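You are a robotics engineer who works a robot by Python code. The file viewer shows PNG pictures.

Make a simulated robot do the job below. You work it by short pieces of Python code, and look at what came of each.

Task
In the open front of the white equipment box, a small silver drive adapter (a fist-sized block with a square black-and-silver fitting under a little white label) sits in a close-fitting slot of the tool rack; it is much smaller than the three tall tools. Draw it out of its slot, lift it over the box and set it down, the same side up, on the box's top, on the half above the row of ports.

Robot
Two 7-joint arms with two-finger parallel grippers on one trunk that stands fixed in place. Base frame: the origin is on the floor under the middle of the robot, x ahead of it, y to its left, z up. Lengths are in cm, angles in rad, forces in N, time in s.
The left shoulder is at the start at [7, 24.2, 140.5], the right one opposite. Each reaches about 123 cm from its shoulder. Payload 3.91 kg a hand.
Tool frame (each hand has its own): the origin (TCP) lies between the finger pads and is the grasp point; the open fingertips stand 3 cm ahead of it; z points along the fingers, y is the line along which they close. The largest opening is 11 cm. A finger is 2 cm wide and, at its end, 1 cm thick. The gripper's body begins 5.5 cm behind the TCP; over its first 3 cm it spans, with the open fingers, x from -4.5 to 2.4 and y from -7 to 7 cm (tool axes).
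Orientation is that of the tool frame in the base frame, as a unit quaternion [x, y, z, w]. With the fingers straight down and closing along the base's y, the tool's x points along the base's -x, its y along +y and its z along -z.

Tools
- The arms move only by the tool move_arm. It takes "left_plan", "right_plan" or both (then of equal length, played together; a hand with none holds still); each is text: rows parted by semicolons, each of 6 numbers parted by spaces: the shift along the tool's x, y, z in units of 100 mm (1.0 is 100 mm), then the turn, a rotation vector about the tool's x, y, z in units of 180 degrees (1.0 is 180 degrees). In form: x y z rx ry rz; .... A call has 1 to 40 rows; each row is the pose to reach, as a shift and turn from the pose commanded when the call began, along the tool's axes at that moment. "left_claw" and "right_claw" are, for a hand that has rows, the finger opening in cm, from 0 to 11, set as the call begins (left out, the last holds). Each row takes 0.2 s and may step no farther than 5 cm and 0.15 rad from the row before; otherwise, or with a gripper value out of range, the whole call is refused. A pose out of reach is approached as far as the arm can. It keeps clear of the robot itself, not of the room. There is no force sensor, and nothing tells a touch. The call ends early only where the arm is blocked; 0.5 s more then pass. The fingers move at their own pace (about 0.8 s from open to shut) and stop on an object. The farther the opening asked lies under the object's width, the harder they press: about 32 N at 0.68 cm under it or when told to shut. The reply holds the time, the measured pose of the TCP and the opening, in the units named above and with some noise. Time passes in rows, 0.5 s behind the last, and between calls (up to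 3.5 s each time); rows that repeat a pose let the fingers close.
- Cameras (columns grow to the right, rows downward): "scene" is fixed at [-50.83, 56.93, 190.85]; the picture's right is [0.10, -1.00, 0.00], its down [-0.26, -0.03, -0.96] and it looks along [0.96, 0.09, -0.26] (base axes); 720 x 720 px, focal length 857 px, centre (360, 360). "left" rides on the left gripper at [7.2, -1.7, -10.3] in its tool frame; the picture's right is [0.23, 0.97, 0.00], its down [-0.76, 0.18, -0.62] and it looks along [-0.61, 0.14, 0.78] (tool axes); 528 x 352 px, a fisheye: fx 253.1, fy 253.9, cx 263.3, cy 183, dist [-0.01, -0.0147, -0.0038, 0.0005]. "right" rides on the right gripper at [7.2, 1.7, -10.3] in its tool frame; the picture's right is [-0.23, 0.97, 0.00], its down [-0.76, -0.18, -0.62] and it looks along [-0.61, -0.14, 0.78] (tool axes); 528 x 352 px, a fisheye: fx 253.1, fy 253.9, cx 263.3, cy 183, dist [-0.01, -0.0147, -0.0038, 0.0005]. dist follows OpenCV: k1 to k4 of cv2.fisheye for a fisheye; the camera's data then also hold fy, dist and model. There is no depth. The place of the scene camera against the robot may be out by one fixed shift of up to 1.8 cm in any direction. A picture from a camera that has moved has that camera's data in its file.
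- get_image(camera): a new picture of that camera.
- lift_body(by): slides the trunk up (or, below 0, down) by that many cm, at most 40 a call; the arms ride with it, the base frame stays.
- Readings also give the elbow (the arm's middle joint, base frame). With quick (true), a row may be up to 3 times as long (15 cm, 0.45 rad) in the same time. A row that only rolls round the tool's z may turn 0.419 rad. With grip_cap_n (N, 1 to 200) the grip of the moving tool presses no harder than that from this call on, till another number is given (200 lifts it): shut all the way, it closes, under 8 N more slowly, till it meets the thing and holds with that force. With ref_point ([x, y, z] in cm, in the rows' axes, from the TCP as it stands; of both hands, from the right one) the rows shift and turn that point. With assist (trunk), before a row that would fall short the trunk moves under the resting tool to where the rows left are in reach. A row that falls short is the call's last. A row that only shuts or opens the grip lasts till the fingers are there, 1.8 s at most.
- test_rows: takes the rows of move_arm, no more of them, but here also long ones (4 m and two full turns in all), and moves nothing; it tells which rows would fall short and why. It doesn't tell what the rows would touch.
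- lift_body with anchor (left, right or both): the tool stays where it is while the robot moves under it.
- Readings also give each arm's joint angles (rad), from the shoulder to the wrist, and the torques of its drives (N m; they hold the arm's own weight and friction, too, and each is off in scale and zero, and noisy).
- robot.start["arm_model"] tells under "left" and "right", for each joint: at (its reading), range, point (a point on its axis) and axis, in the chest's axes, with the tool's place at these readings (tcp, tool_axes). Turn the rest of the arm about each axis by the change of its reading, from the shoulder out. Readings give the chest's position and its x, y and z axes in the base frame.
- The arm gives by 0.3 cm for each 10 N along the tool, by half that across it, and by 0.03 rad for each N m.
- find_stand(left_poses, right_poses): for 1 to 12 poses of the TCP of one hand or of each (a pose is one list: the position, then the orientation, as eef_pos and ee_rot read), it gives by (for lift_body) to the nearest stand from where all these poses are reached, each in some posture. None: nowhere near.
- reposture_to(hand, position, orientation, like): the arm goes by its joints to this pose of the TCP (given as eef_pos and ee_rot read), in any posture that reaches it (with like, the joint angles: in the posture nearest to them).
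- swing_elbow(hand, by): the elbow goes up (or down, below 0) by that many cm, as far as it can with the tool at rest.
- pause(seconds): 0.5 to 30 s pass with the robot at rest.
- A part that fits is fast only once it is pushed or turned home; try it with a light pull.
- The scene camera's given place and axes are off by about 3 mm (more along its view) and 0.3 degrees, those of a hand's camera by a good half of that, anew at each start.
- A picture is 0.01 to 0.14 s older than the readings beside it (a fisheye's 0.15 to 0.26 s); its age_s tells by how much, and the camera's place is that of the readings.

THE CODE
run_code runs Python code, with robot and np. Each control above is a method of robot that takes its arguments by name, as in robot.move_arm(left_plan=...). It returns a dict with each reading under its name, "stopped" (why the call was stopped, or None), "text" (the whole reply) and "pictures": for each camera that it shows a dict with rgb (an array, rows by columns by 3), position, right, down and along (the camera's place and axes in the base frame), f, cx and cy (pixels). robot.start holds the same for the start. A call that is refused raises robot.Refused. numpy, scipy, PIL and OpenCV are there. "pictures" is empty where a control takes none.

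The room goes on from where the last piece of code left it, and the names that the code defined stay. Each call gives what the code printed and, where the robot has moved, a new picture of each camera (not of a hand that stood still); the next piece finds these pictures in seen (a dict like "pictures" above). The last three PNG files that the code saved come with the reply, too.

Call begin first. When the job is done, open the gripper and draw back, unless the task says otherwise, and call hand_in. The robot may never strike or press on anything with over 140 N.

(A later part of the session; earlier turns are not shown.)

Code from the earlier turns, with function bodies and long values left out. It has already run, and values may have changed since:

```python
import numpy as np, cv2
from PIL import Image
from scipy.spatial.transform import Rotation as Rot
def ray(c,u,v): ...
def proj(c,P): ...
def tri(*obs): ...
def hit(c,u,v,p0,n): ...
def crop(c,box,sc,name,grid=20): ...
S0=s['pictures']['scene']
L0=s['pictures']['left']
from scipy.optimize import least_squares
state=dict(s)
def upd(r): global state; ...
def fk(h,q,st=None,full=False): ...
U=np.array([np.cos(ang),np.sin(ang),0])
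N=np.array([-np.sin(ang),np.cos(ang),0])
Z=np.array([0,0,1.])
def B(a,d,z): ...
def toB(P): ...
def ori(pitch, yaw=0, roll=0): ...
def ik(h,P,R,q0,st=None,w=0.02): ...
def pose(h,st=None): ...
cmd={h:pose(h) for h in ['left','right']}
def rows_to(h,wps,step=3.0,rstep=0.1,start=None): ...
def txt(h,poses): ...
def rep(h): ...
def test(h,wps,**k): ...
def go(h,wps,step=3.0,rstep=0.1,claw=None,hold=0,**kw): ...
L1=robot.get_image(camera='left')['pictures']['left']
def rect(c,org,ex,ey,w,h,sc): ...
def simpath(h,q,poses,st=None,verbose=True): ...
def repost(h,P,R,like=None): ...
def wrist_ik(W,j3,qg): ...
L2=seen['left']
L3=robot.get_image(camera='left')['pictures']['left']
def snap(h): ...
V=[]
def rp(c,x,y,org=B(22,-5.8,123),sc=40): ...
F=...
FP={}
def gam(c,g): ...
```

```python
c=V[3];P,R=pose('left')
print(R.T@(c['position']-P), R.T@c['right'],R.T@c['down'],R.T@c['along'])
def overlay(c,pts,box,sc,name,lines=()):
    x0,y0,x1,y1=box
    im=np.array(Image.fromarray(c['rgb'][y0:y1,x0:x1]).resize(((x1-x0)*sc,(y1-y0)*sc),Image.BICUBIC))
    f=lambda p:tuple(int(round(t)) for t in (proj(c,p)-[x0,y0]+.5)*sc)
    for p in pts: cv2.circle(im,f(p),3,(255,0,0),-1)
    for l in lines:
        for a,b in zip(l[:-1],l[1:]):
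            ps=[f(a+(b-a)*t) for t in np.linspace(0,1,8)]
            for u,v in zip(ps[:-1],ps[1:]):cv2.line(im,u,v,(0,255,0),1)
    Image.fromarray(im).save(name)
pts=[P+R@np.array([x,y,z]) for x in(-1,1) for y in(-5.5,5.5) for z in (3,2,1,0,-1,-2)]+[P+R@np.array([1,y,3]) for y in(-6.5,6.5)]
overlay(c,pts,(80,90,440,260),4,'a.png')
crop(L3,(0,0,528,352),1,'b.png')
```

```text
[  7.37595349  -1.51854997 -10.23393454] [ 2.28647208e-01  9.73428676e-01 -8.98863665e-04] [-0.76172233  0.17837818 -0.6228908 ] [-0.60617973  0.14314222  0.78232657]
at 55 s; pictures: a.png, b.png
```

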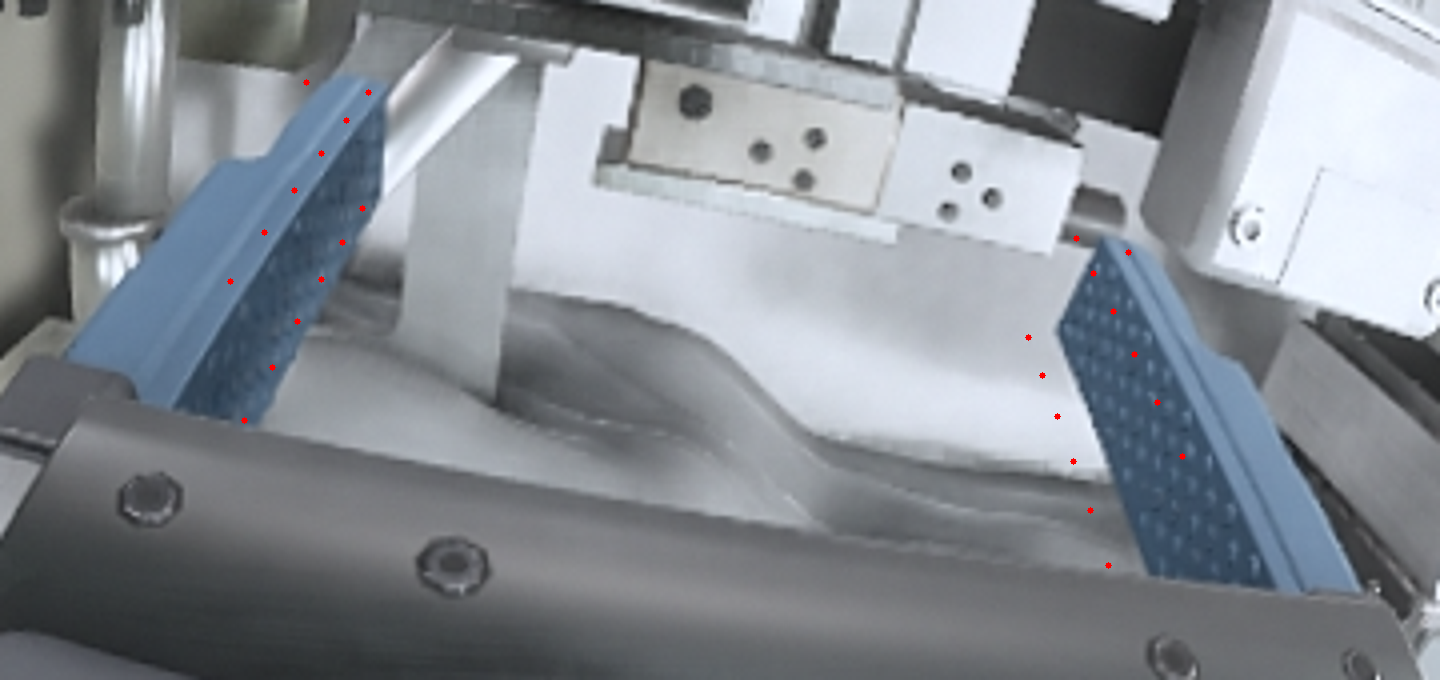

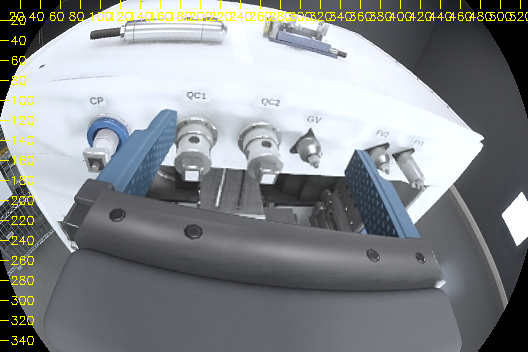

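```python
tips={(1,-5.5):(176.5,112.5),(-1,-5.5):(175,139),(1,5.5):(355.7,149.3),(-1,5.5):(344.3,171.7)}
rt=np.array([0.2284,0.9735,0]);dn=np.array([-0.7615,0.1787,-0.623]);al=np.cross(rt,dn)
def camtool(x):
    Q=Rot.from_rotvec(x[3:]).as_matrix()
    return dict(c,position=np.array([7.2,-1.7,-10.3])+x[:3],right=Q@rt,down=Q@dn,along=Q@al)
def f(x):
    cc=camtool(x)
    return np.r_[np.concatenate([(proj(cc,[k[0],k[1],3])-v)/0.7 for k,v in tips.items()]),x[:3]/.2,x[3:]/.003]
r=least_squares(f,np.zeros(6));print(r.x.round(4),r.fun.round(1))
st=dict(state);st['chest position']=list(np.array(state['chest position'])+[0,0,8.5])
for th in [30,35]:
  wp=[(B(29,-6,116.3),ori(th)),(B(29,-22,116.3),ori(th)),(B(46,-22,125),ori(th,-20)),(B(56,-22,140),ori(th,-30)),(B(56,-22,165),ori(th,-30)),(B(56,-20,186),ori(th,-25)),(B(60,8,184),ori(th,-10)),(B(60,8,174),ori(th,-10))]
  simpath('left',np.array(state['left_joint angles']),rows_to('left',wp,step=12,rstep=.5,start=(B(29,-12,119),ori(th))),st);print()
```

```text
[-0.0454 -0.1619  0.2106  0.     -0.0006  0.0021] [ 0.6 -2.6  0.3  2.  -0.2 -1.5 -1.2  2.2 -0.2 -0.8  1.1  0.  -0.2  0.7]
[ 29.   -6.  116.3] [ 0.04  1.37 -0.42  2.15  0.12 -1.36 -1.47] e 0.00 elbow [-18.84 -32.31 136.7 ] wrist [ 29.   -22.45 125.81]
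[ 29.  -14.  116.3] [-0.02  1.39 -0.44  2.31  0.07 -1.49 -1.38] e 0.00 elbow [-19.57 -32.68 137.66] wrist [ 29.   -30.45 125.81]
[ 29.  -22.  116.3] [-0.06  1.37 -0.47  2.45 -0.   -1.63 -1.34] e 0.00 elbow [-19.74 -33.35 135.97] wrist [ 29.   -38.45 125.81]
[ 37.5  -22.   120.65] [ 0.17  1.21 -0.52  2.44  0.04 -1.61 -1.62] e 0.00 elbow [-15.04 -32.27 128.94] wrist [ 34.65 -38.2  130.16]
[ 46. -22. 125.] [ 0.38  1.07 -0.58  2.4   0.11 -1.58 -1.84] e 0.00 elbow [ -8.06 -30.07 124.29] wrist [ 40.37 -37.46 134.51]
[ 51.  -22.  132.5] [ 0.57  0.98 -0.58  2.39  0.24 -1.64 -1.99] e 0.00 elbow [ -1.57 -27.2  123.84] wrist [ 44.05 -36.91 142.01]
[ 56. -22. 140.] [ 0.75  0.89 -0.59  2.34  0.35 -1.7  -2.11] e 0.00 elbow [  5.85 -24.41 124.87] wrist [ 47.77 -36.25 149.51]
[ 56.   -22.   148.33] [ 0.91  0.85 -0.55  2.32  0.46 -1.82 -2.16] e 0.00 elbow [  9.89 -22.16 128.33] wrist [ 47.77 -36.25 157.84]
[ 56.   -22.   156.67] [ 1.06  0.8  -0.53  2.27  0.55 -1.92 -2.22] e 0.00 elbow [ 14.2  -20.25 132.68] wrist [ 47.77 -36.25 166.18]
[ 56. -22. 165.] [ 1.24  0.77 -0.54  2.19  0.64 -2.   -2.25] e 0.00 elbow [ 17.48 -18.72 138.72] wrist [ 47.77 -36.25 174.51]
[ 56.  -21.  175.5] [ 1.54  0.81 -0.72  2.04  0.78 -2.   -2.19] e 0.00 elbow [ 16.76 -17.8  150.56] wrist [ 48.4  -35.59 185.01]
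[ 56. -20. 186.] [ 1.8   0.79 -0.86  1.86  0.86 -2.   -2.21] e 0.00 elbow [ 17.23 -19.01 160.29] wrist [ 49.05 -34.91 195.51]
[ 57.33 -10.67 185.33] [ 1.79  0.8  -0.92  1.7   0.77 -1.89 -2.27] e 0.00 elbow [ 16.95 -18.85 159.56] wrist [ 51.71 -26.13 194.84]
[ 58.67  -1.33 184.67] [ 1.78  0.77 -0.97  1.51  0.68 -1.79 -2.32] e 0.00 elbow [ 18.28 -18.89 159.57] wrist [ 54.41 -17.23 194.18]
[ 60.   8. 184.] [ 1.8   0.72 -1.01  1.27  0.6  -1.67 -2.37] e 0.00 elbow [ 21.24 -19.28 160.44] wrist [ 57.14  -8.2  193.51]
[ 60.   8. 174.] [ 1.66  0.8  -1.02  1.43  0.59 -1.64 -2.26] e 0.00 elbow [ 17.56 -18.09 154.51] wrist [ 57.14  -8.2  183.51]

[ 29.   -6.  116.3] [ 0.05  1.38 -0.4   2.15  0.24 -1.35 -1.51] e 0.00 elbow [-18.86 -32.15 137.31] wrist [ 29.   -21.56 127.21]
[ 29.  -14.  116.3] [-0.01  1.41 -0.42  2.3   0.19 -1.46 -1.4 ] e 0.00 elbow [-19.63 -32.45 138.7 ] wrist [ 29.   -29.56 127.21]
[ 29.  -22.  116.3] [-0.05  1.39 -0.45  2.45  0.12 -1.6  -1.34] e 0.00 elbow [-19.81 -33.   137.3 ] wrist [ 29.   -37.56 127.21]
[ 37.5  -22.   120.65] [ 0.19  1.22 -0.51  2.44  0.16 -1.61 -1.63] e 0.00 elbow [-14.91 -31.88 129.53] wrist [ 34.8  -37.33 131.56]
[ 46. -22. 125.] [ 0.4   1.07 -0.57  2.4   0.23 -1.61 -1.86] e 0.00 elbow [ -7.58 -29.58 124.67] wrist [ 40.68 -36.62 135.91]
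[ 51.  -22.  132.5] [ 0.6   0.98 -0.57  2.37  0.35 -1.69 -2.  ] e 0.00 elbow [ -0.85 -26.69 124.26] wrist [ 44.42 -36.1  143.41]
[ 56. -22. 140.] [ 0.78  0.88 -0.58  2.32  0.45 -1.75 -2.11] e 0.00 elbow [  6.69 -23.95 125.45] wrist [ 48.22 -35.48 150.91]
[ 56.   -22.   148.33] [ 0.93  0.84 -0.55  2.29  0.55 -1.87 -2.16] e 0.00 elbow [ 10.74 -21.78 129.02] wrist [ 48.22 -35.48 159.24]
[ 56.   -22.   156.67] [ 1.09  0.79 -0.53  2.24  0.63 -1.98 -2.21] e 0.00 elbow [ 15.01 -19.98 133.48] wrist [ 48.22 -35.48 167.57]
[ 56. -22. 165.] [ 1.32  0.82 -0.63  2.16  0.78 -2.   -2.17] e 0.00 elbow [ 15.52 -18.17 142.19] wrist [ 48.22 -35.48 175.91]
[ 56.  -21.  175.5] [ 1.62  0.84 -0.8   2.01  0.91 -2.   -2.14] e 0.00 elbow [ 15.29 -17.96 153.28] wrist [ 48.82 -34.8  186.41]
[ 56. -20. 186.] [ 1.87  0.8  -0.95  1.82  0.99 -2.   -2.17] e 0.00 elbow [ 15.87 -19.59 162.72] wrist [ 49.42 -34.1  196.91]
[ 57.33 -10.67 185.33] [ 1.86  0.81 -1.01  1.66  0.89 -1.9  -2.24] e 0.00 elbow [ 15.94 -19.41 162.04] wrist [ 52.01 -25.29 196.24]
[ 58.67  -1.33 184.67] [ 1.86  0.78 -1.06  1.47  0.8  -1.8  -2.3 ] e 0.00 elbow [ 17.58 -19.44 162.07] wrist [ 54.64 -16.36 195.57]
[ 60.   8. 184.] [ 1.87  0.72 -1.1   1.22  0.71 -1.69 -2.35] e 0.00 elbow [ 20.89 -19.86 162.93] wrist [ 57.3   -7.33 194.91]
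[ 60.   8. 174.] [ 1.74  0.81 -1.11  1.39  0.71 -1.65 -2.24] e 0.00 elbow [ 17.19 -18.42 157.09] wrist [ 57.3   -7.33 184.91]
at 55 s; pictures: none, as the robot has not moved
```

```python
r=upd(robot.lift_body(by=8.5));print(state['chest position'],state['trunk travel left (down, up)'])
for h in cmd: 
    print((pose(h)[0]-cmd[h][0]).round(2))
    cmd[h]=(cmd[h][0]+Z*8.5,cmd[h][1])
TH=32;YAW=0.4;Rg=ori(TH,YAW)
go('left',[(B(28.9,-11.5,117.5),Rg)],claw=7.0)
wpr=[(B(70,-30,120),ori(-5,60)),(B(58,-23,112),ori(-10,72))]
test('right',wpr)
```

```text
[1.1, 0.39, 148.86] [-93.5, 0.5]
[ 0.07 -0.05  8.46]
[ 0.07 -0.14  8.67]
left pos [ 59.16  57.39 117.56] box [ 28.95 -11.33 117.56] err [0.16 0.08 0.06] rot err [-0.05  0.15 -0.48] grip 7.0 
  q [-0.038, 1.435, -0.377, 2.293, 0.157, -1.454, -1.391] tq [20.91, 30.43, 16.01, 4.54, -1.41, -0.25, 0.13] elbow [10.18, 77.81, 140.09] [-19.91 -32.04 140.09] stopped None
every row is in reach
at 59 s; pictures: scene, right, left
```

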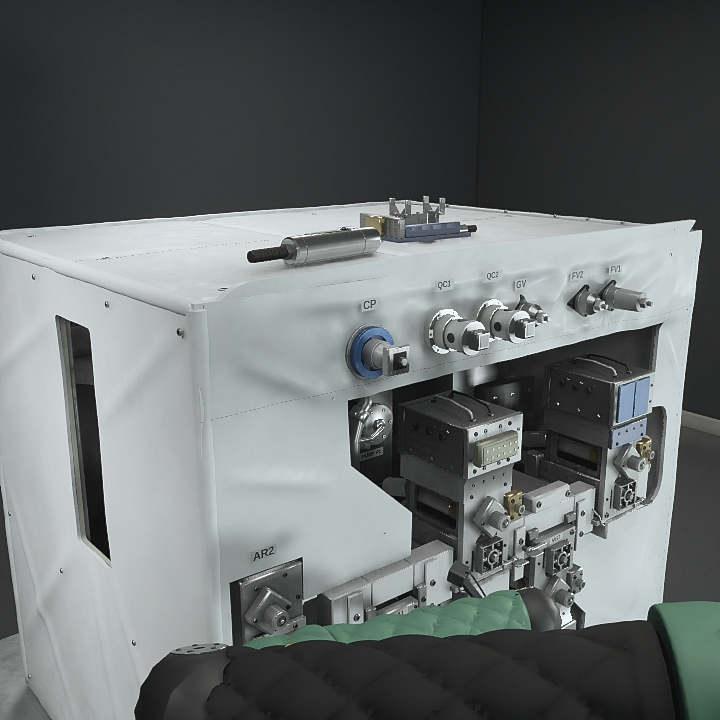

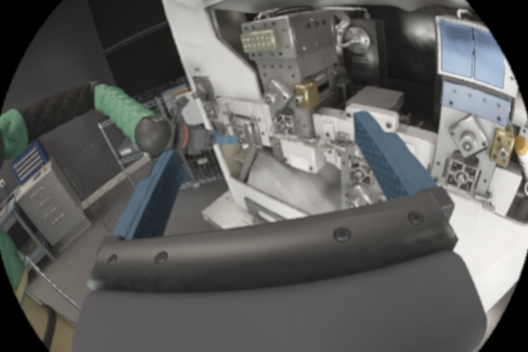

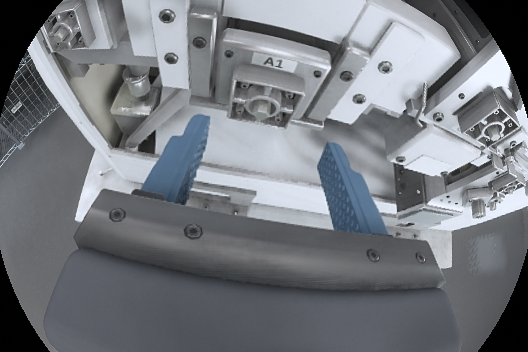

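```python
go('right',wpr)
R2=snap('right');L6=snap('left')
fit=[FP[k] for k in ['TL','TR','BR','BL','TL']]
overlay(L6,[FP[k] for k in ['psL','psR','rsL','rsR','sRt','sRb','hex']],(170,10,400,200),5,'a.png',[fit])
overlay(R2,[FP[k] for k in ['psL','psR','rsL','rsR','sRt','sRb','hex']],(160,0,400,180),5,'b.png',[fit])
```

```text
right pos [ 71.16  28.36 112.35] box [ 58.09 -23.07 112.35] err [ 0.01 -0.11  0.35] rot err [ 0.15 -0.07 -0.07] grip 11.02 
  q [0.899, 0.157, -1.288, 1.234, -0.421, 1.052, -1.784] tq [43.32, -5.9, 12.97, 11.46, 1.09, 0.23, -0.29] elbow [49.82, -29.33, 116.19] [ 84.37 -78.68 116.19] stopped None
at 63 s; pictures: scene, right, a.png, b.png
```

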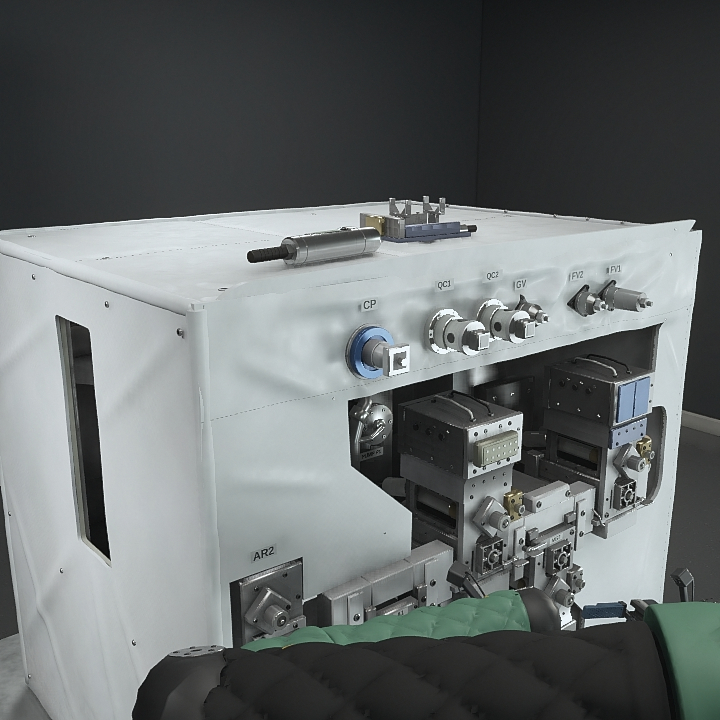

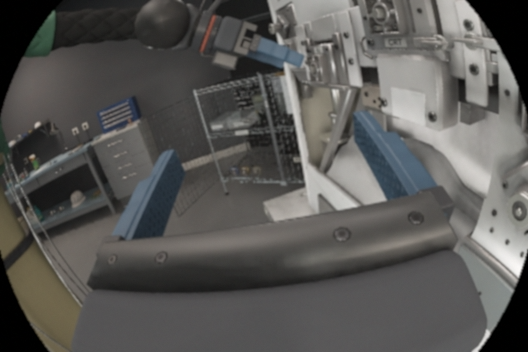

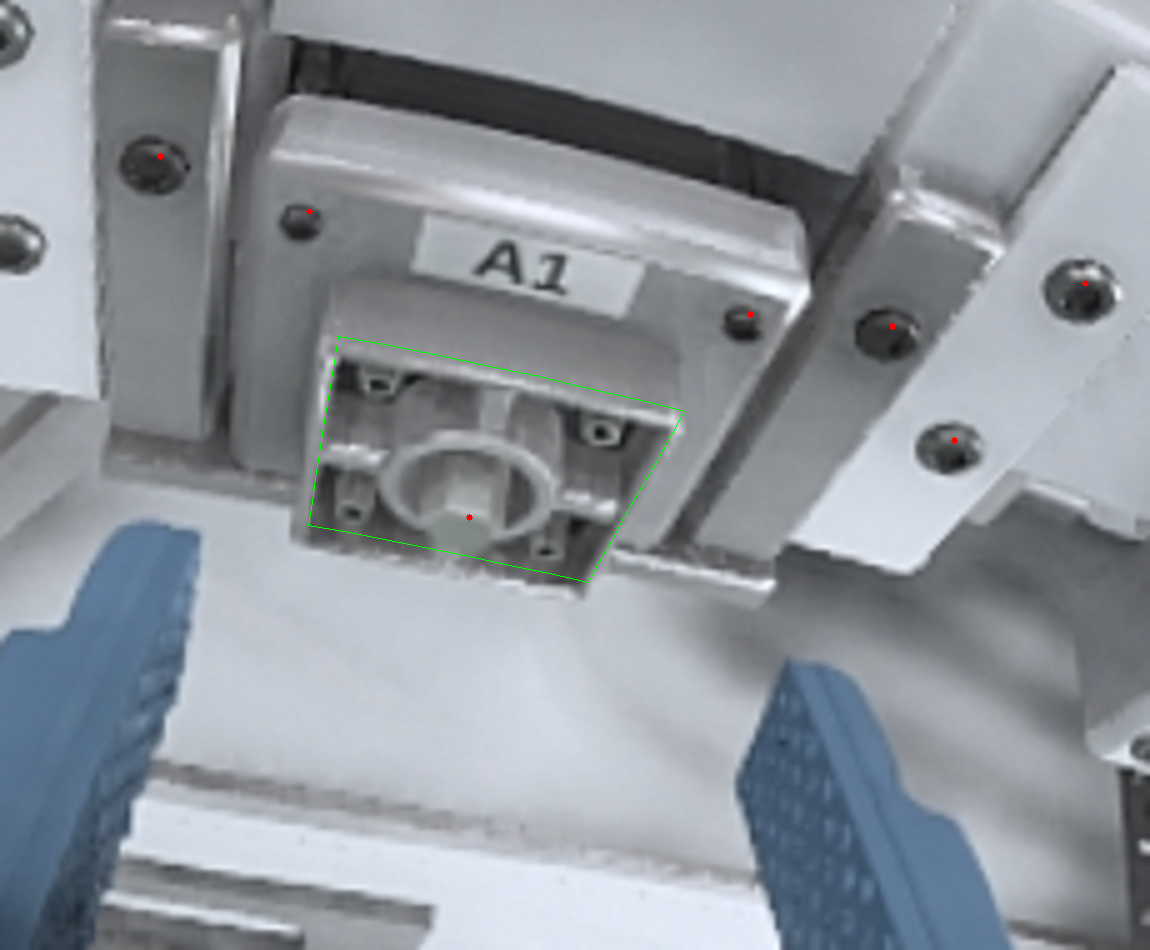

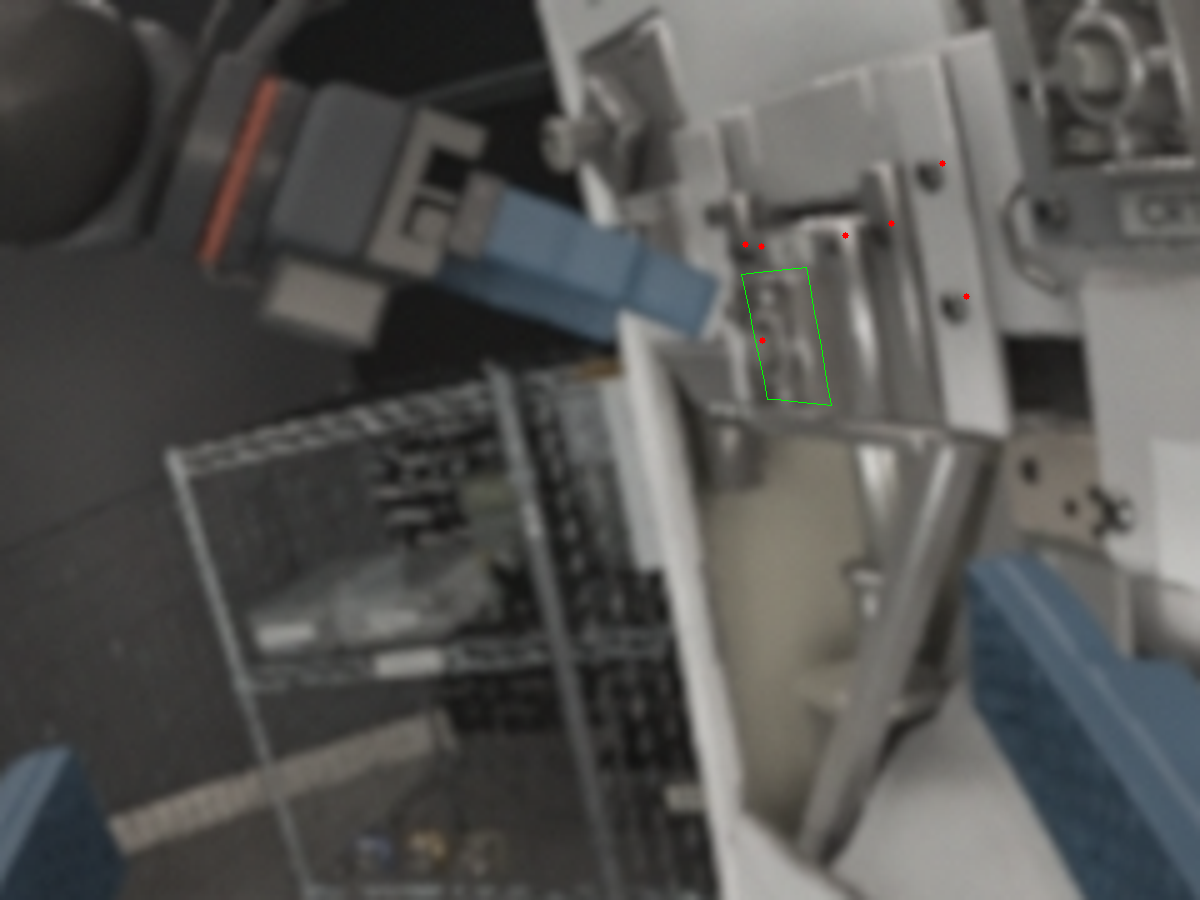

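```python
tips=[((1,-5.5),(176.5,112)),((-1,-5.5),(175.3,138.5)),((1,5.5),(355.5,149)),((-1,5.5),(343.8,171.3)),((1,-3.5),(209.3,116.1)),((1,3.5),(327.3,141.3)),((-1,3.5),(316.7,166))]
def f(x):
    cc=camtool(x[:6])
    return np.r_[np.concatenate([(proj(cc,[k[0]*x[6],k[1],3])-v)/0.7 for k,v in tips]),x[:3]/.2,x[3:6]/.003]
r=least_squares(f,np.r_[np.zeros(6),1]);print(r.x.round(4),r.fun.round(1));XC=r.x[:6];CT=camtool(XC)
def camw(P,R,c): # calibrated left camera in the world for tool pose P,R
    return dict(c,position=P+R@CT['position'],right=R@CT['right'],down=R@CT['down'],along=R@CT['along'])
def px(x,y,box,sc): return (box[0]+x/sc-.5,box[1]+y/sc-.5)
ob6={'psL':(300,221),'psR':(742,323),'rsL':(153,165),'rsR':(886,335),'sRt':(1081,291),'sRb':(948,448),'hex':(460,531),'TL':(328,346),'TR':(684,420),'BL':(297,538),'BR':(583,596)}
ob6={k:px(*v,(170,10),5) for k,v in ob6.items()}
P,R=cmd['left'];cw=camw(P,R,L6)
r=least_squares(lambda x:np.concatenate([proj(cw,FP[k]+x)-v for k,v in ob6.items()]),np.zeros(3))
print('shift (a,d,z)',np.array([r.x@U,r.x@N,r.x[2]]).round(2),r.fun.round(1))
print(toB(pose('left')[0]),toB(P), R.T@(L6['position']-P))
```

```text
[-1.077e-01 -1.462e-01  2.279e-01  3.000e-04 -1.000e-04  1.400e-03
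  9.134e-01] [ 0.1 -1.1 -0.5  0.  -0.4 -0.3  0.5  0.6  1.   0.9 -0.9  0.2 -0.1 -0.4
 -0.5 -0.7  1.1  0.1 -0.   0.5]
shift (a,d,z) [-0.34 -0.17 -0.49] [ 0.  -0.2  0.4  0.3 -0.4 -0.1  0.3  0.3  0.3  0.4  0.4  0.5  0.2 -0.5
  0.2 -0.  -1.4  0.5  0.6 -0.7 -0.5 -0.7]
[ 29.09 -11.38 117.57] [ 28.9 -11.5 117.5] [  7.51828413  -1.6083708  -10.3489981 ]
at 63 s; pictures: none, as the robot has not moved
```

```python
go('left',[(B(28.58,-9.5,116.05),Rg),(B(28.58,-7.5,116.05),Rg)],step=1.0)
L7=snap('left');R3=snap('right')
crop(L7,(170,30,400,220),5,'a.png',10);crop(R3,(220,10,380,130),7,'b.png',10)
```

```text
left pos [ 61.78  60.08 116.1 ] box [ 28.86  -7.58 116.1 ] err [ 0.14 -0.25  0.05] rot err [ 0.05  0.13 -0.15] grip 7.0 
  q [-0.014, 1.405, -0.384, 2.21, 0.152, -1.391, -1.431] tq [22.7, 32.42, 18.35, 4.41, -1.78, -0.42, 0.23] elbow [10.29, 77.39, 138.61] [-19.53 -32.25 138.61] stopped None
at 66 s; pictures: scene, left, a.png, b.png
```

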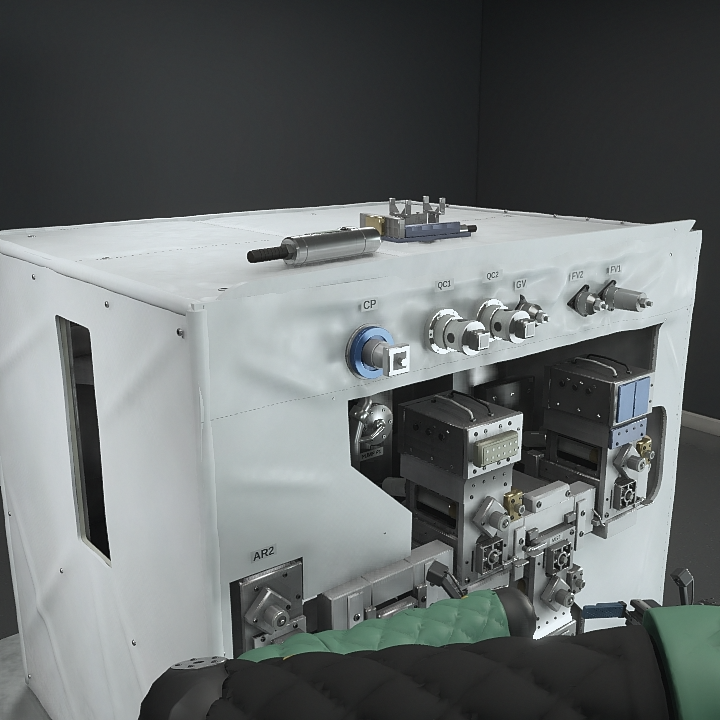

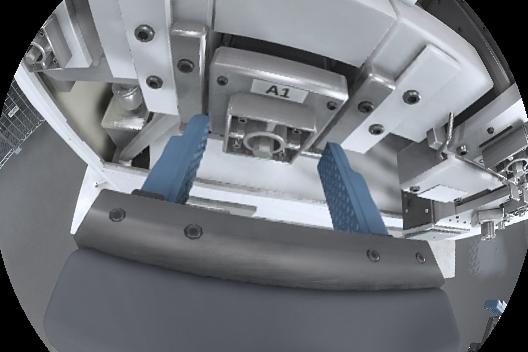

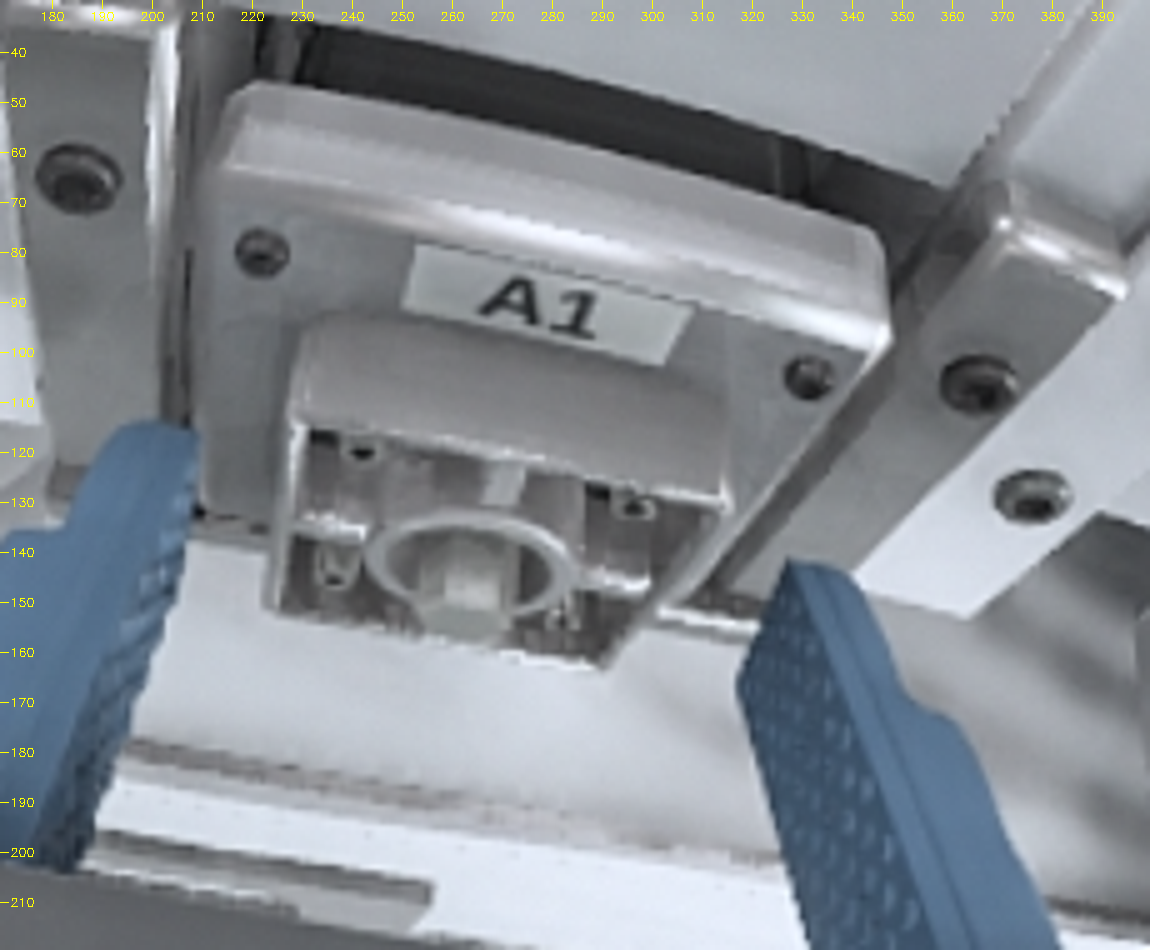

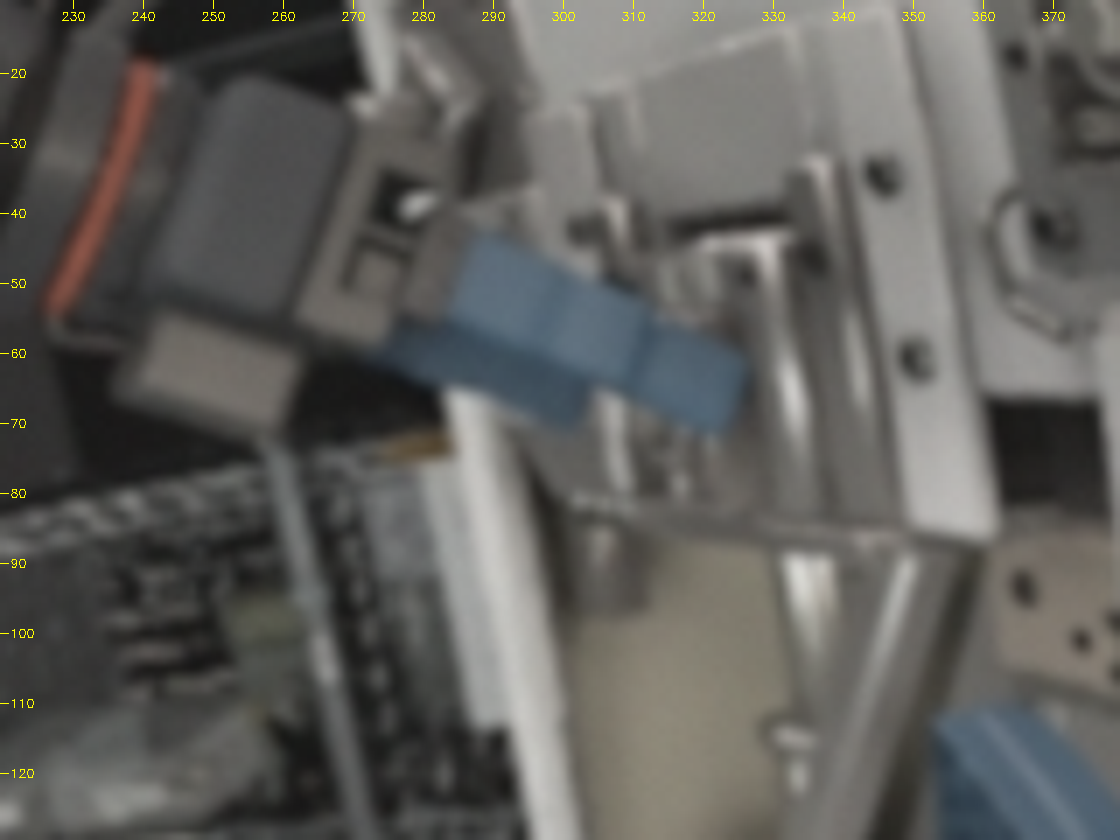

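```python
ob7={'psL':(262,252),'psR':(810,377),'rsL':(79,178),'rsR':(979,384),'sRb':(1033,496),'hex':(463,622),'TL':(293,417),'TR':(728,502),'BL':(268,605),'BR':(602,667)}
ob7={k:px(*v,(170,30),5) for k,v in ob7.items()}
P,R=cmd['left'];cw=camw(P,R,L7)
r=least_squares(lambda x:np.concatenate([proj(cw,FP[k]+x)-v for k,v in ob7.items()]),np.zeros(3))
print('shift (a,d,z)',np.array([r.x@U,r.x@N,r.x[2]]).round(2),r.fun.round(1))
c0=FP['ring']
r=least_squares(lambda x:np.concatenate([proj(cw,c0+Rot.from_rotvec(x[3:]).apply(FP[k]-c0)+x[:3])-v for k,v in ob7.items()]),np.zeros(6))
print('shift (a,d,z)',np.array([r.x[:3]@U,r.x[:3]@N,r.x[2]]).round(2),np.degrees([r.x[3:]@U,r.x[3:]@N,r.x[5]]).round(2),r.fun.round(1))
for (x,y) in [(313,318),(722,392)]:
    print(toB(hit(cw,*px(x,y,(170,30),5),[0,0,116.1],Z)))
for (x,y) in [(293,412),(728,497)]:
    print(toB(hit(cw,*px(x,y,(170,30),5),[0,0,116.1],Z)))
print('plate top',[toB(hit(cw,*px(x,y,(170,30),5),[0,0,117.8],Z)) for x,y in [(245,84),(222,160),(875,232),(888,325)]])
```

```text
shift (a,d,z) [-0.42 -0.   -0.42] [-0.4 -0.4  0.   0.3 -1.   0.   0.1  0.9 -0.1  0.9 -0.2 -0.5  0.9 -0.7
 -0.2  0.3  1.  -0.6 -0.1 -0.2]
shift (a,d,z) [-0.42 -0.03 -0.41] [-0.48  0.07  0.39] [-0.4 -0.3  0.  -0.  -1.2  0.3 -0.1  0.4 -0.4  0.5  0.1 -0.3  1.  -0.6
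  0.   0.   1.  -0.  -0.1  0.1]
[ 26.01  -3.21 116.1 ]
[ 30.84  -2.9  116.1 ]
[ 26.05  -4.53 116.1 ]
[ 30.96  -4.37 116.1 ]
plate top [array([ 24.69,  -1.36, 117.8 ]), array([ 24.76,  -2.65, 117.8 ]), array([ 32.15,  -1.19, 117.8 ]), array([ 32.21,  -2.67, 117.8 ])]
at 66 s; pictures: none, as the robot has not moved
```

```python
YAW=0.7;Rg=ori(TH,YAW)
go('left',[(B(28.52,-6.2,116.05),Rg)],step=0.4,claw=6.0,hold=2)
La=snap('left')
go('left',[(B(28.52,-6.2,116.05),Rg)],claw=0,hold=6)
L8=snap('left');R4=snap('right');rep('left')
crop(La,(170,30,400,220),4,'a.png',10);crop(L8,(170,30,400,220),4,'b.png',10);crop(R4,(220,10,380,130),7,'c.png',10)
```

```text
left pos [ 62.64  61.24 116.09] box [ 28.63  -6.15 116.09] err [ 0.12 -0.05  0.04] rot err [-0.22  0.34 -0.11] grip 5.98 
  q [-0.002, 1.398, -0.382, 2.185, 0.164, -1.381, -1.449] tq [22.81, 32.61, 19.23, 4.26, -1.53, -0.22, 0.26] elbow [10.64, 77.57, 138.15] [-19.42 -31.88 138.15] stopped None
left pos [ 62.49  61.25 116.08] box [ 28.52  -6.25 116.08] err [-0.03 -0.04  0.03] rot err [-0.08  0.29 -0.32] grip 5.01 
  q [-0.003, 1.403, -0.38, 2.185, 0.166, -1.374, -1.445] tq [20.29, 29.76, 18.44, 3.72, -1.29, -0.47, 0.37] elbow [10.61, 77.32, 138.59] [-19.26 -32.07 138.59] stopped None
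left pos [ 62.48  61.25 116.08] box [ 28.51  -6.26 116.08] err [-0.04 -0.04  0.03] rot err [-0.08  0.29 -0.32] grip 5.01 
  q [-0.003, 1.403, -0.38, 2.185, 0.166, -1.374, -1.445] tq [21.11, 30.63, 17.34, 3.4, -1.25, -0.22, 0.55] elbow [10.61, 77.32, 138.59] [-19.26 -32.07 138.59] stopped None
at 71 s; pictures: scene, left, a.png, b.png, c.png
```

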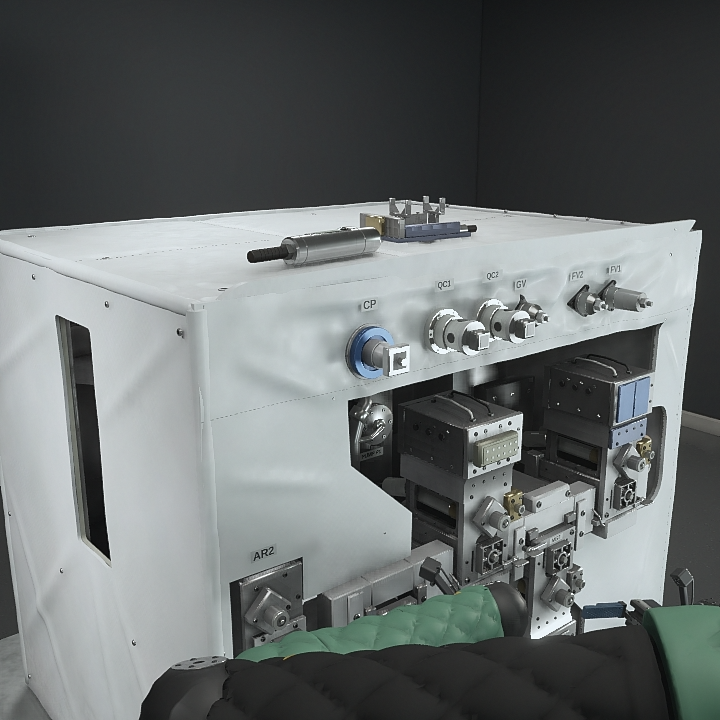

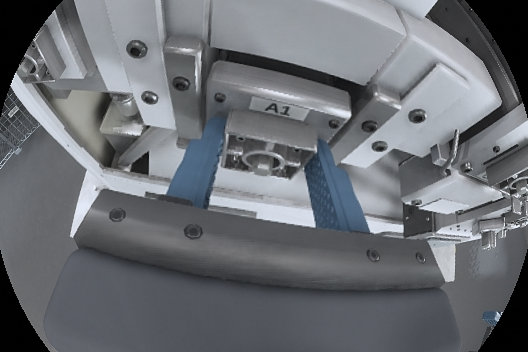

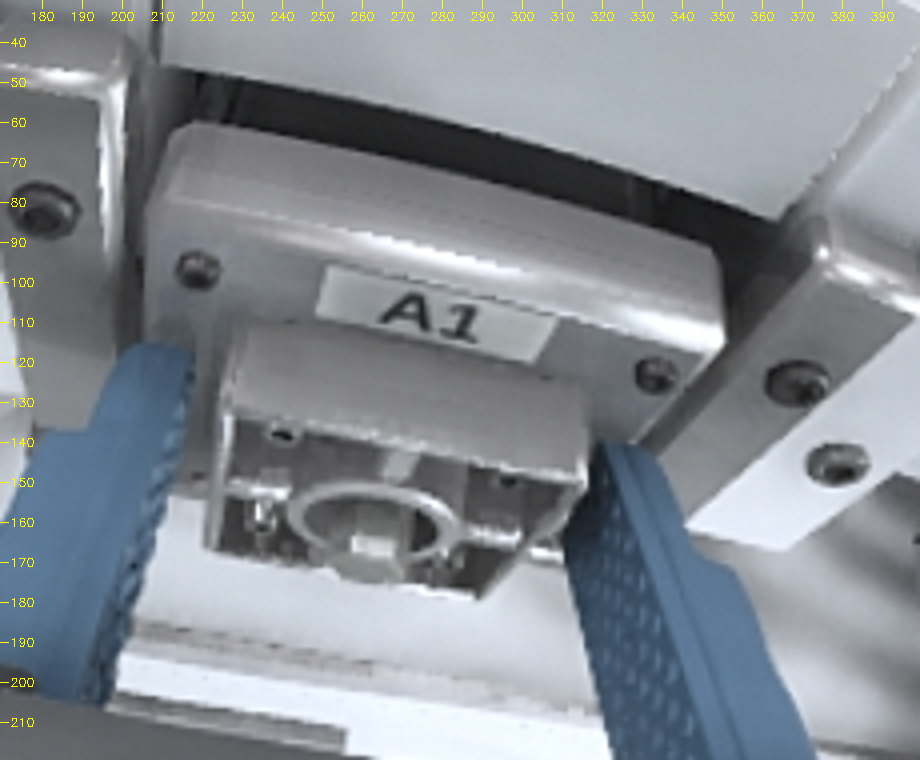

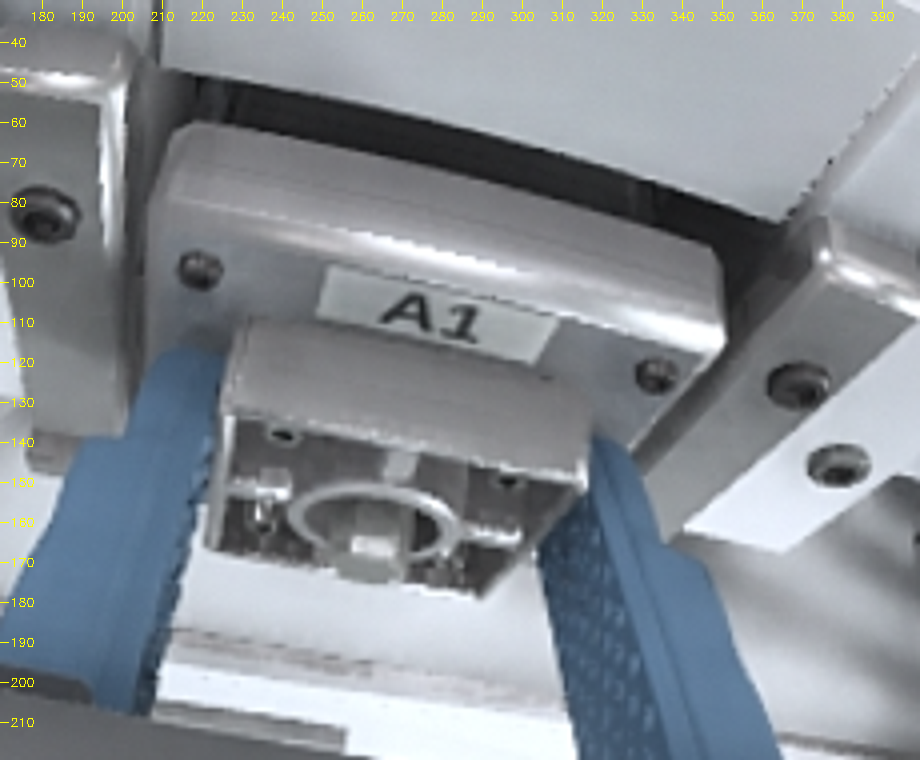

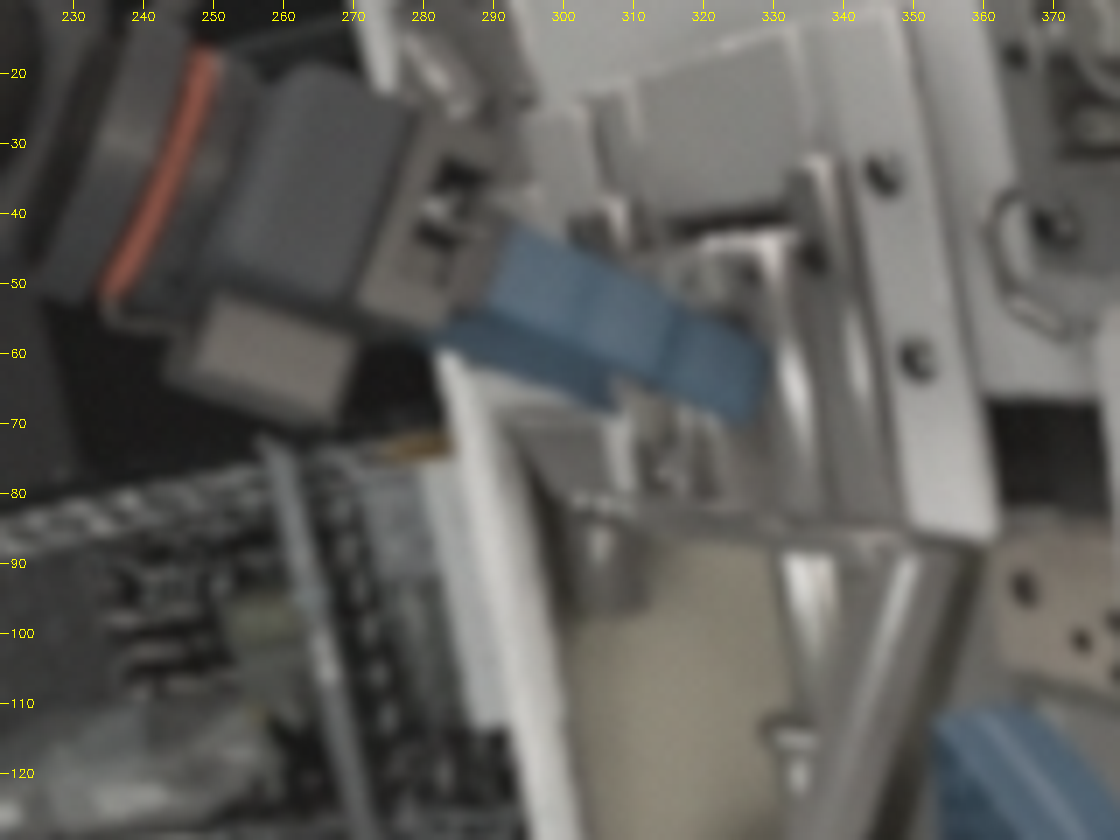

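```python
Ns=Rot.from_rotvec(Z*np.radians(0.5)).apply(N);Pg=cmd['left'][0].copy()
def pull(dd,up=0.05,step=0.4):
    go('left',[(Pg-Ns*dd+Z*up,Rg)],step=step)
    a=snap('left');b=snap('right')
    crop(a,(160,0,400,200),5,'a.png',10);crop(b,(220,10,380,130),7,'b.png',10)
    return a,b
L9,R5=pull(2.0)
```

```text
left pos [ 61.25  59.74 116.18] box [ 28.73  -8.19 116.18] err [ 0.14 -0.13  0.08] rot err [-0.2   0.18 -0.24] grip 5.01 
  q [-0.017, 1.41, -0.386, 2.224, 0.157, -1.405, -1.421] tq [24.78, 32.11, 20.41, 3.33, -2.02, -0.21, 0.39] elbow [10.25, 77.51, 138.79] [-19.65 -32.2  138.79] stopped None
at 74 s; pictures: scene, left, a.png, b.png
```

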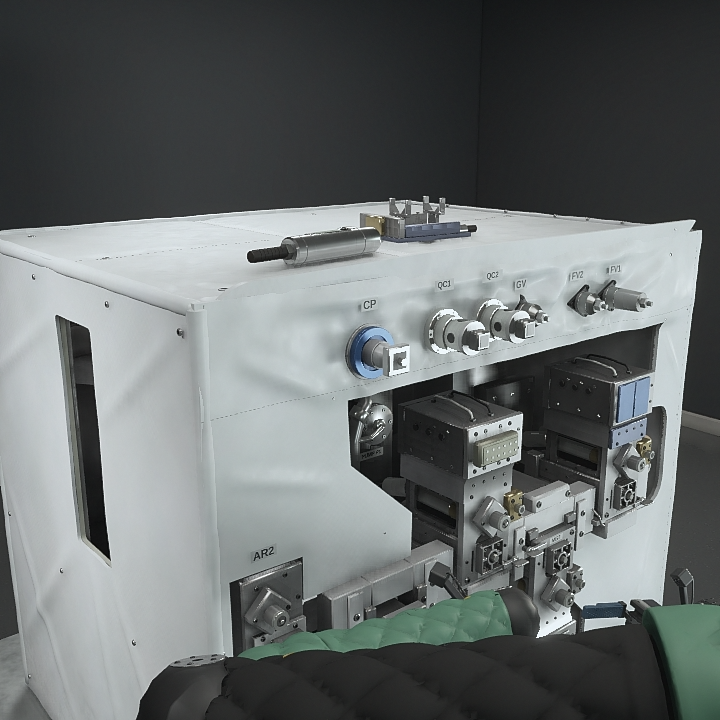

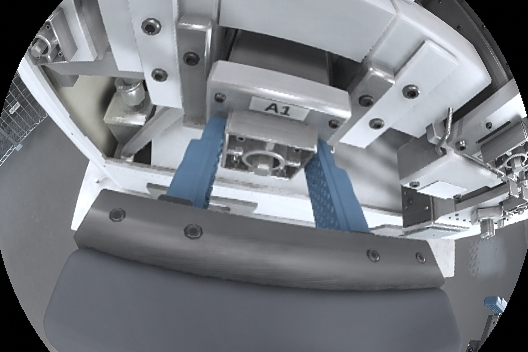

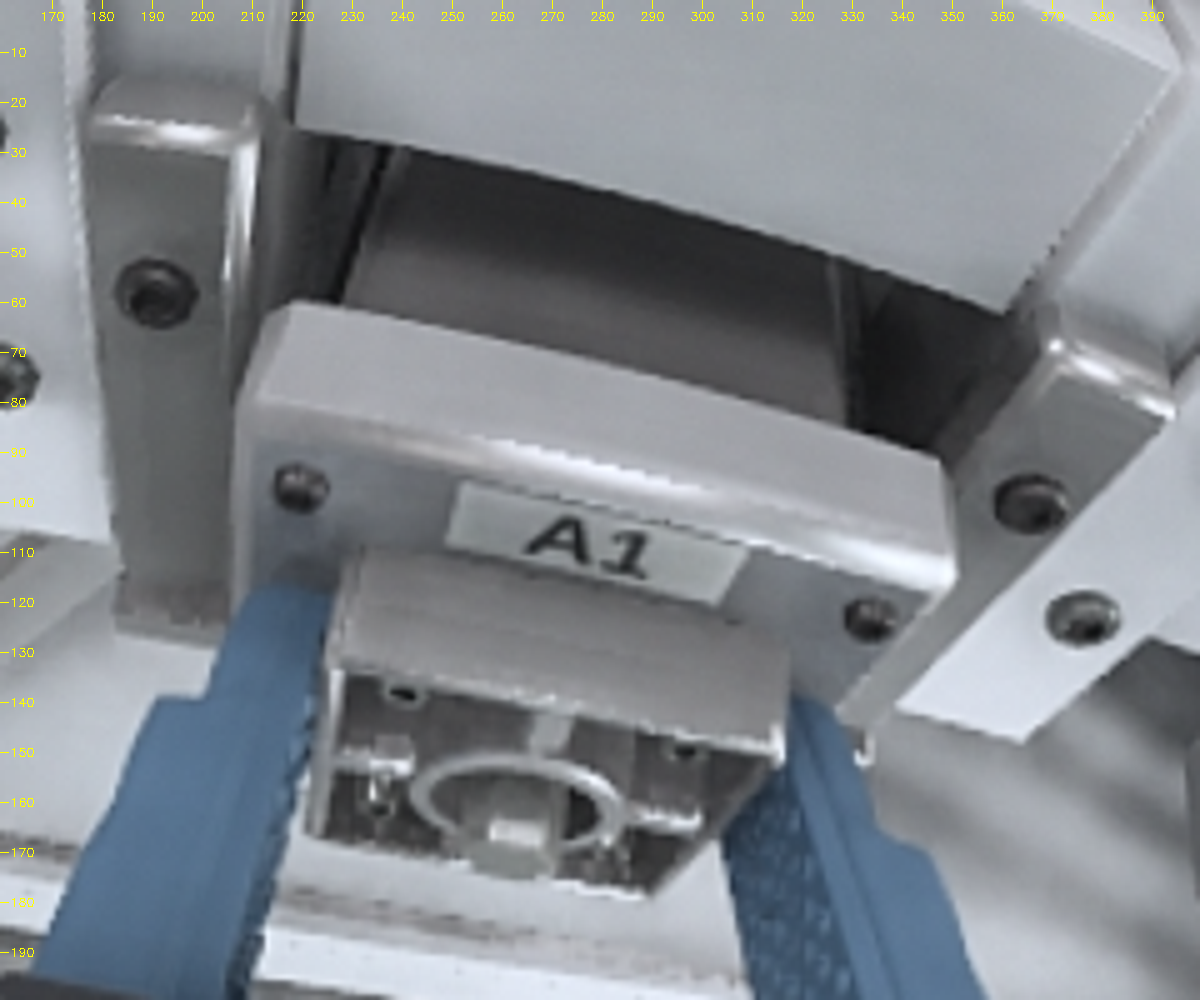

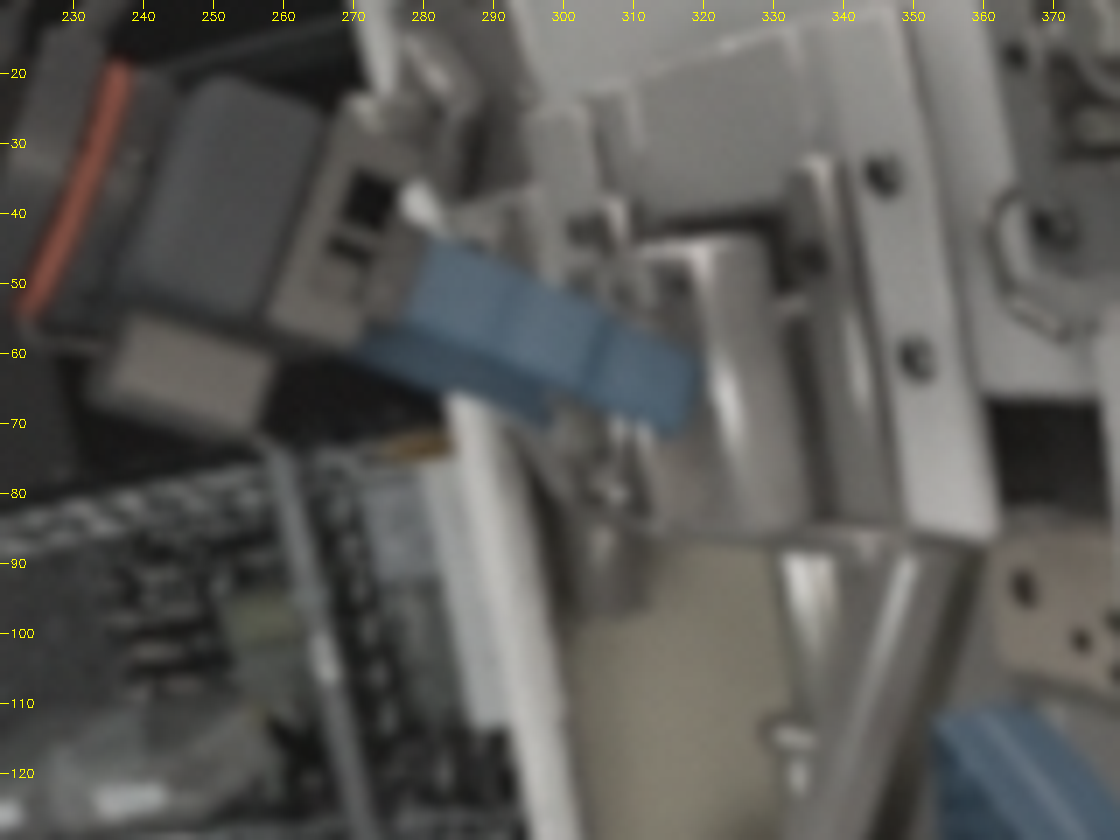

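```python
def slip(a,b):
    out=[]
    for n,(x0,y0,x1,y1) in {'label':(246,92,312,122),'scrL':(211,88,229,106),'scrR':(324,114,342,132),'ring':(238,146,290,170)}.items():
        g=lambda c:cv2.resize(cv2.cvtColor(c['rgb'],cv2.COLOR_RGB2GRAY),None,fx=4,fy=4,interpolation=cv2.INTER_CUBIC).astype(np.float32)
        A,Bb=g(a),g(b);m=12
        res=cv2.matchTemplate(Bb[(y0-m)*4:(y1+m)*4,(x0-m)*4:(x1+m)*4],A[y0*4:y1*4,x0*4:x1*4],cv2.TM_CCOEFF_NORMED)
        _,mx,_,loc=cv2.minMaxLoc(res);out.append((n,loc[0]/4-m,loc[1]/4-m,round(mx,2)))
    print(out)
slip(L8,L9)
La,_=pull(3.5);slip(L8,La)
L10,R6=pull(3.5,0.45,0.15);slip(L8,L10)
robot.pause(seconds=3);slip(L8,snap('left'));rep('left')
```

```text
[('label', 0.0, 0.0, 0.99), ('scrL', 0.0, 0.0, 0.99), ('scrR', 0.0, 0.0, 0.93), ('ring', 0.0, 0.0, 1.0)]
left pos [ 60.03  58.82 116.1 ] box [ 28.54  -9.71 116.1 ] err [-0.02  0.01  0.  ] rot err [-0.31  0.3  -0.16] grip 5.06 
  q [-0.035, 1.424, -0.387, 2.255, 0.15, -1.422, -1.393] tq [24.48, 31.78, 20.37, 3.77, -2.41, -0.69, 0.2] elbow [10.07, 77.66, 139.65] [-19.88 -32.22 139.65] stopped None
[('label', 0.0, 0.0, 0.98), ('scrL', 0.0, 0.0, 0.98), ('scrR', 0.0, 0.0, 0.97), ('ring', 0.0, 0.0, 1.0)]
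left pos [ 59.95  58.93 116.48] box [ 28.4   -9.69 116.48] err [-0.1   0.12 -0.02] rot err [-0.64  0.44 -0.17] grip 5.04 
  q [-0.033, 1.431, -0.384, 2.258, 0.166, -1.422, -1.393] tq [25.57, 32.21, 20.39, 5.42, -2.9, -0.7, 0.2] elbow [10.32, 77.86, 139.87] [-19.85 -31.9  139.87] stopped None
[('label', 0.0, 0.0, 0.97), ('scrL', 0.0, 0.0, 0.99), ('scrR', -0.25, 0.0, 0.91), ('ring', 0.0, 0.0, 0.99)]
[('label', 0.0, -0.25, 0.97), ('scrL', 0.0, 0.0, 0.98), ('scrR', -0.25, -0.25, 0.93), ('ring', 0.0, 0.0, 0.99)]
left pos [ 59.98  58.91 116.52] box [ 28.44  -9.68 116.52] err [-0.07  0.1   0.02] rot err [-0.64  0.44 -0.17] grip 5.04 
  q [-0.031, 1.429, -0.384, 2.258, 0.166, -1.424, -1.395] tq [24.38, 33.7, 20.5, 3.65, -2.76, -0.53, 0.28] elbow [10.28, 77.84, 139.97] [-19.86 -31.94 139.97] stopped None
at 81 s; pictures: scene, left, a.png, b.png
```

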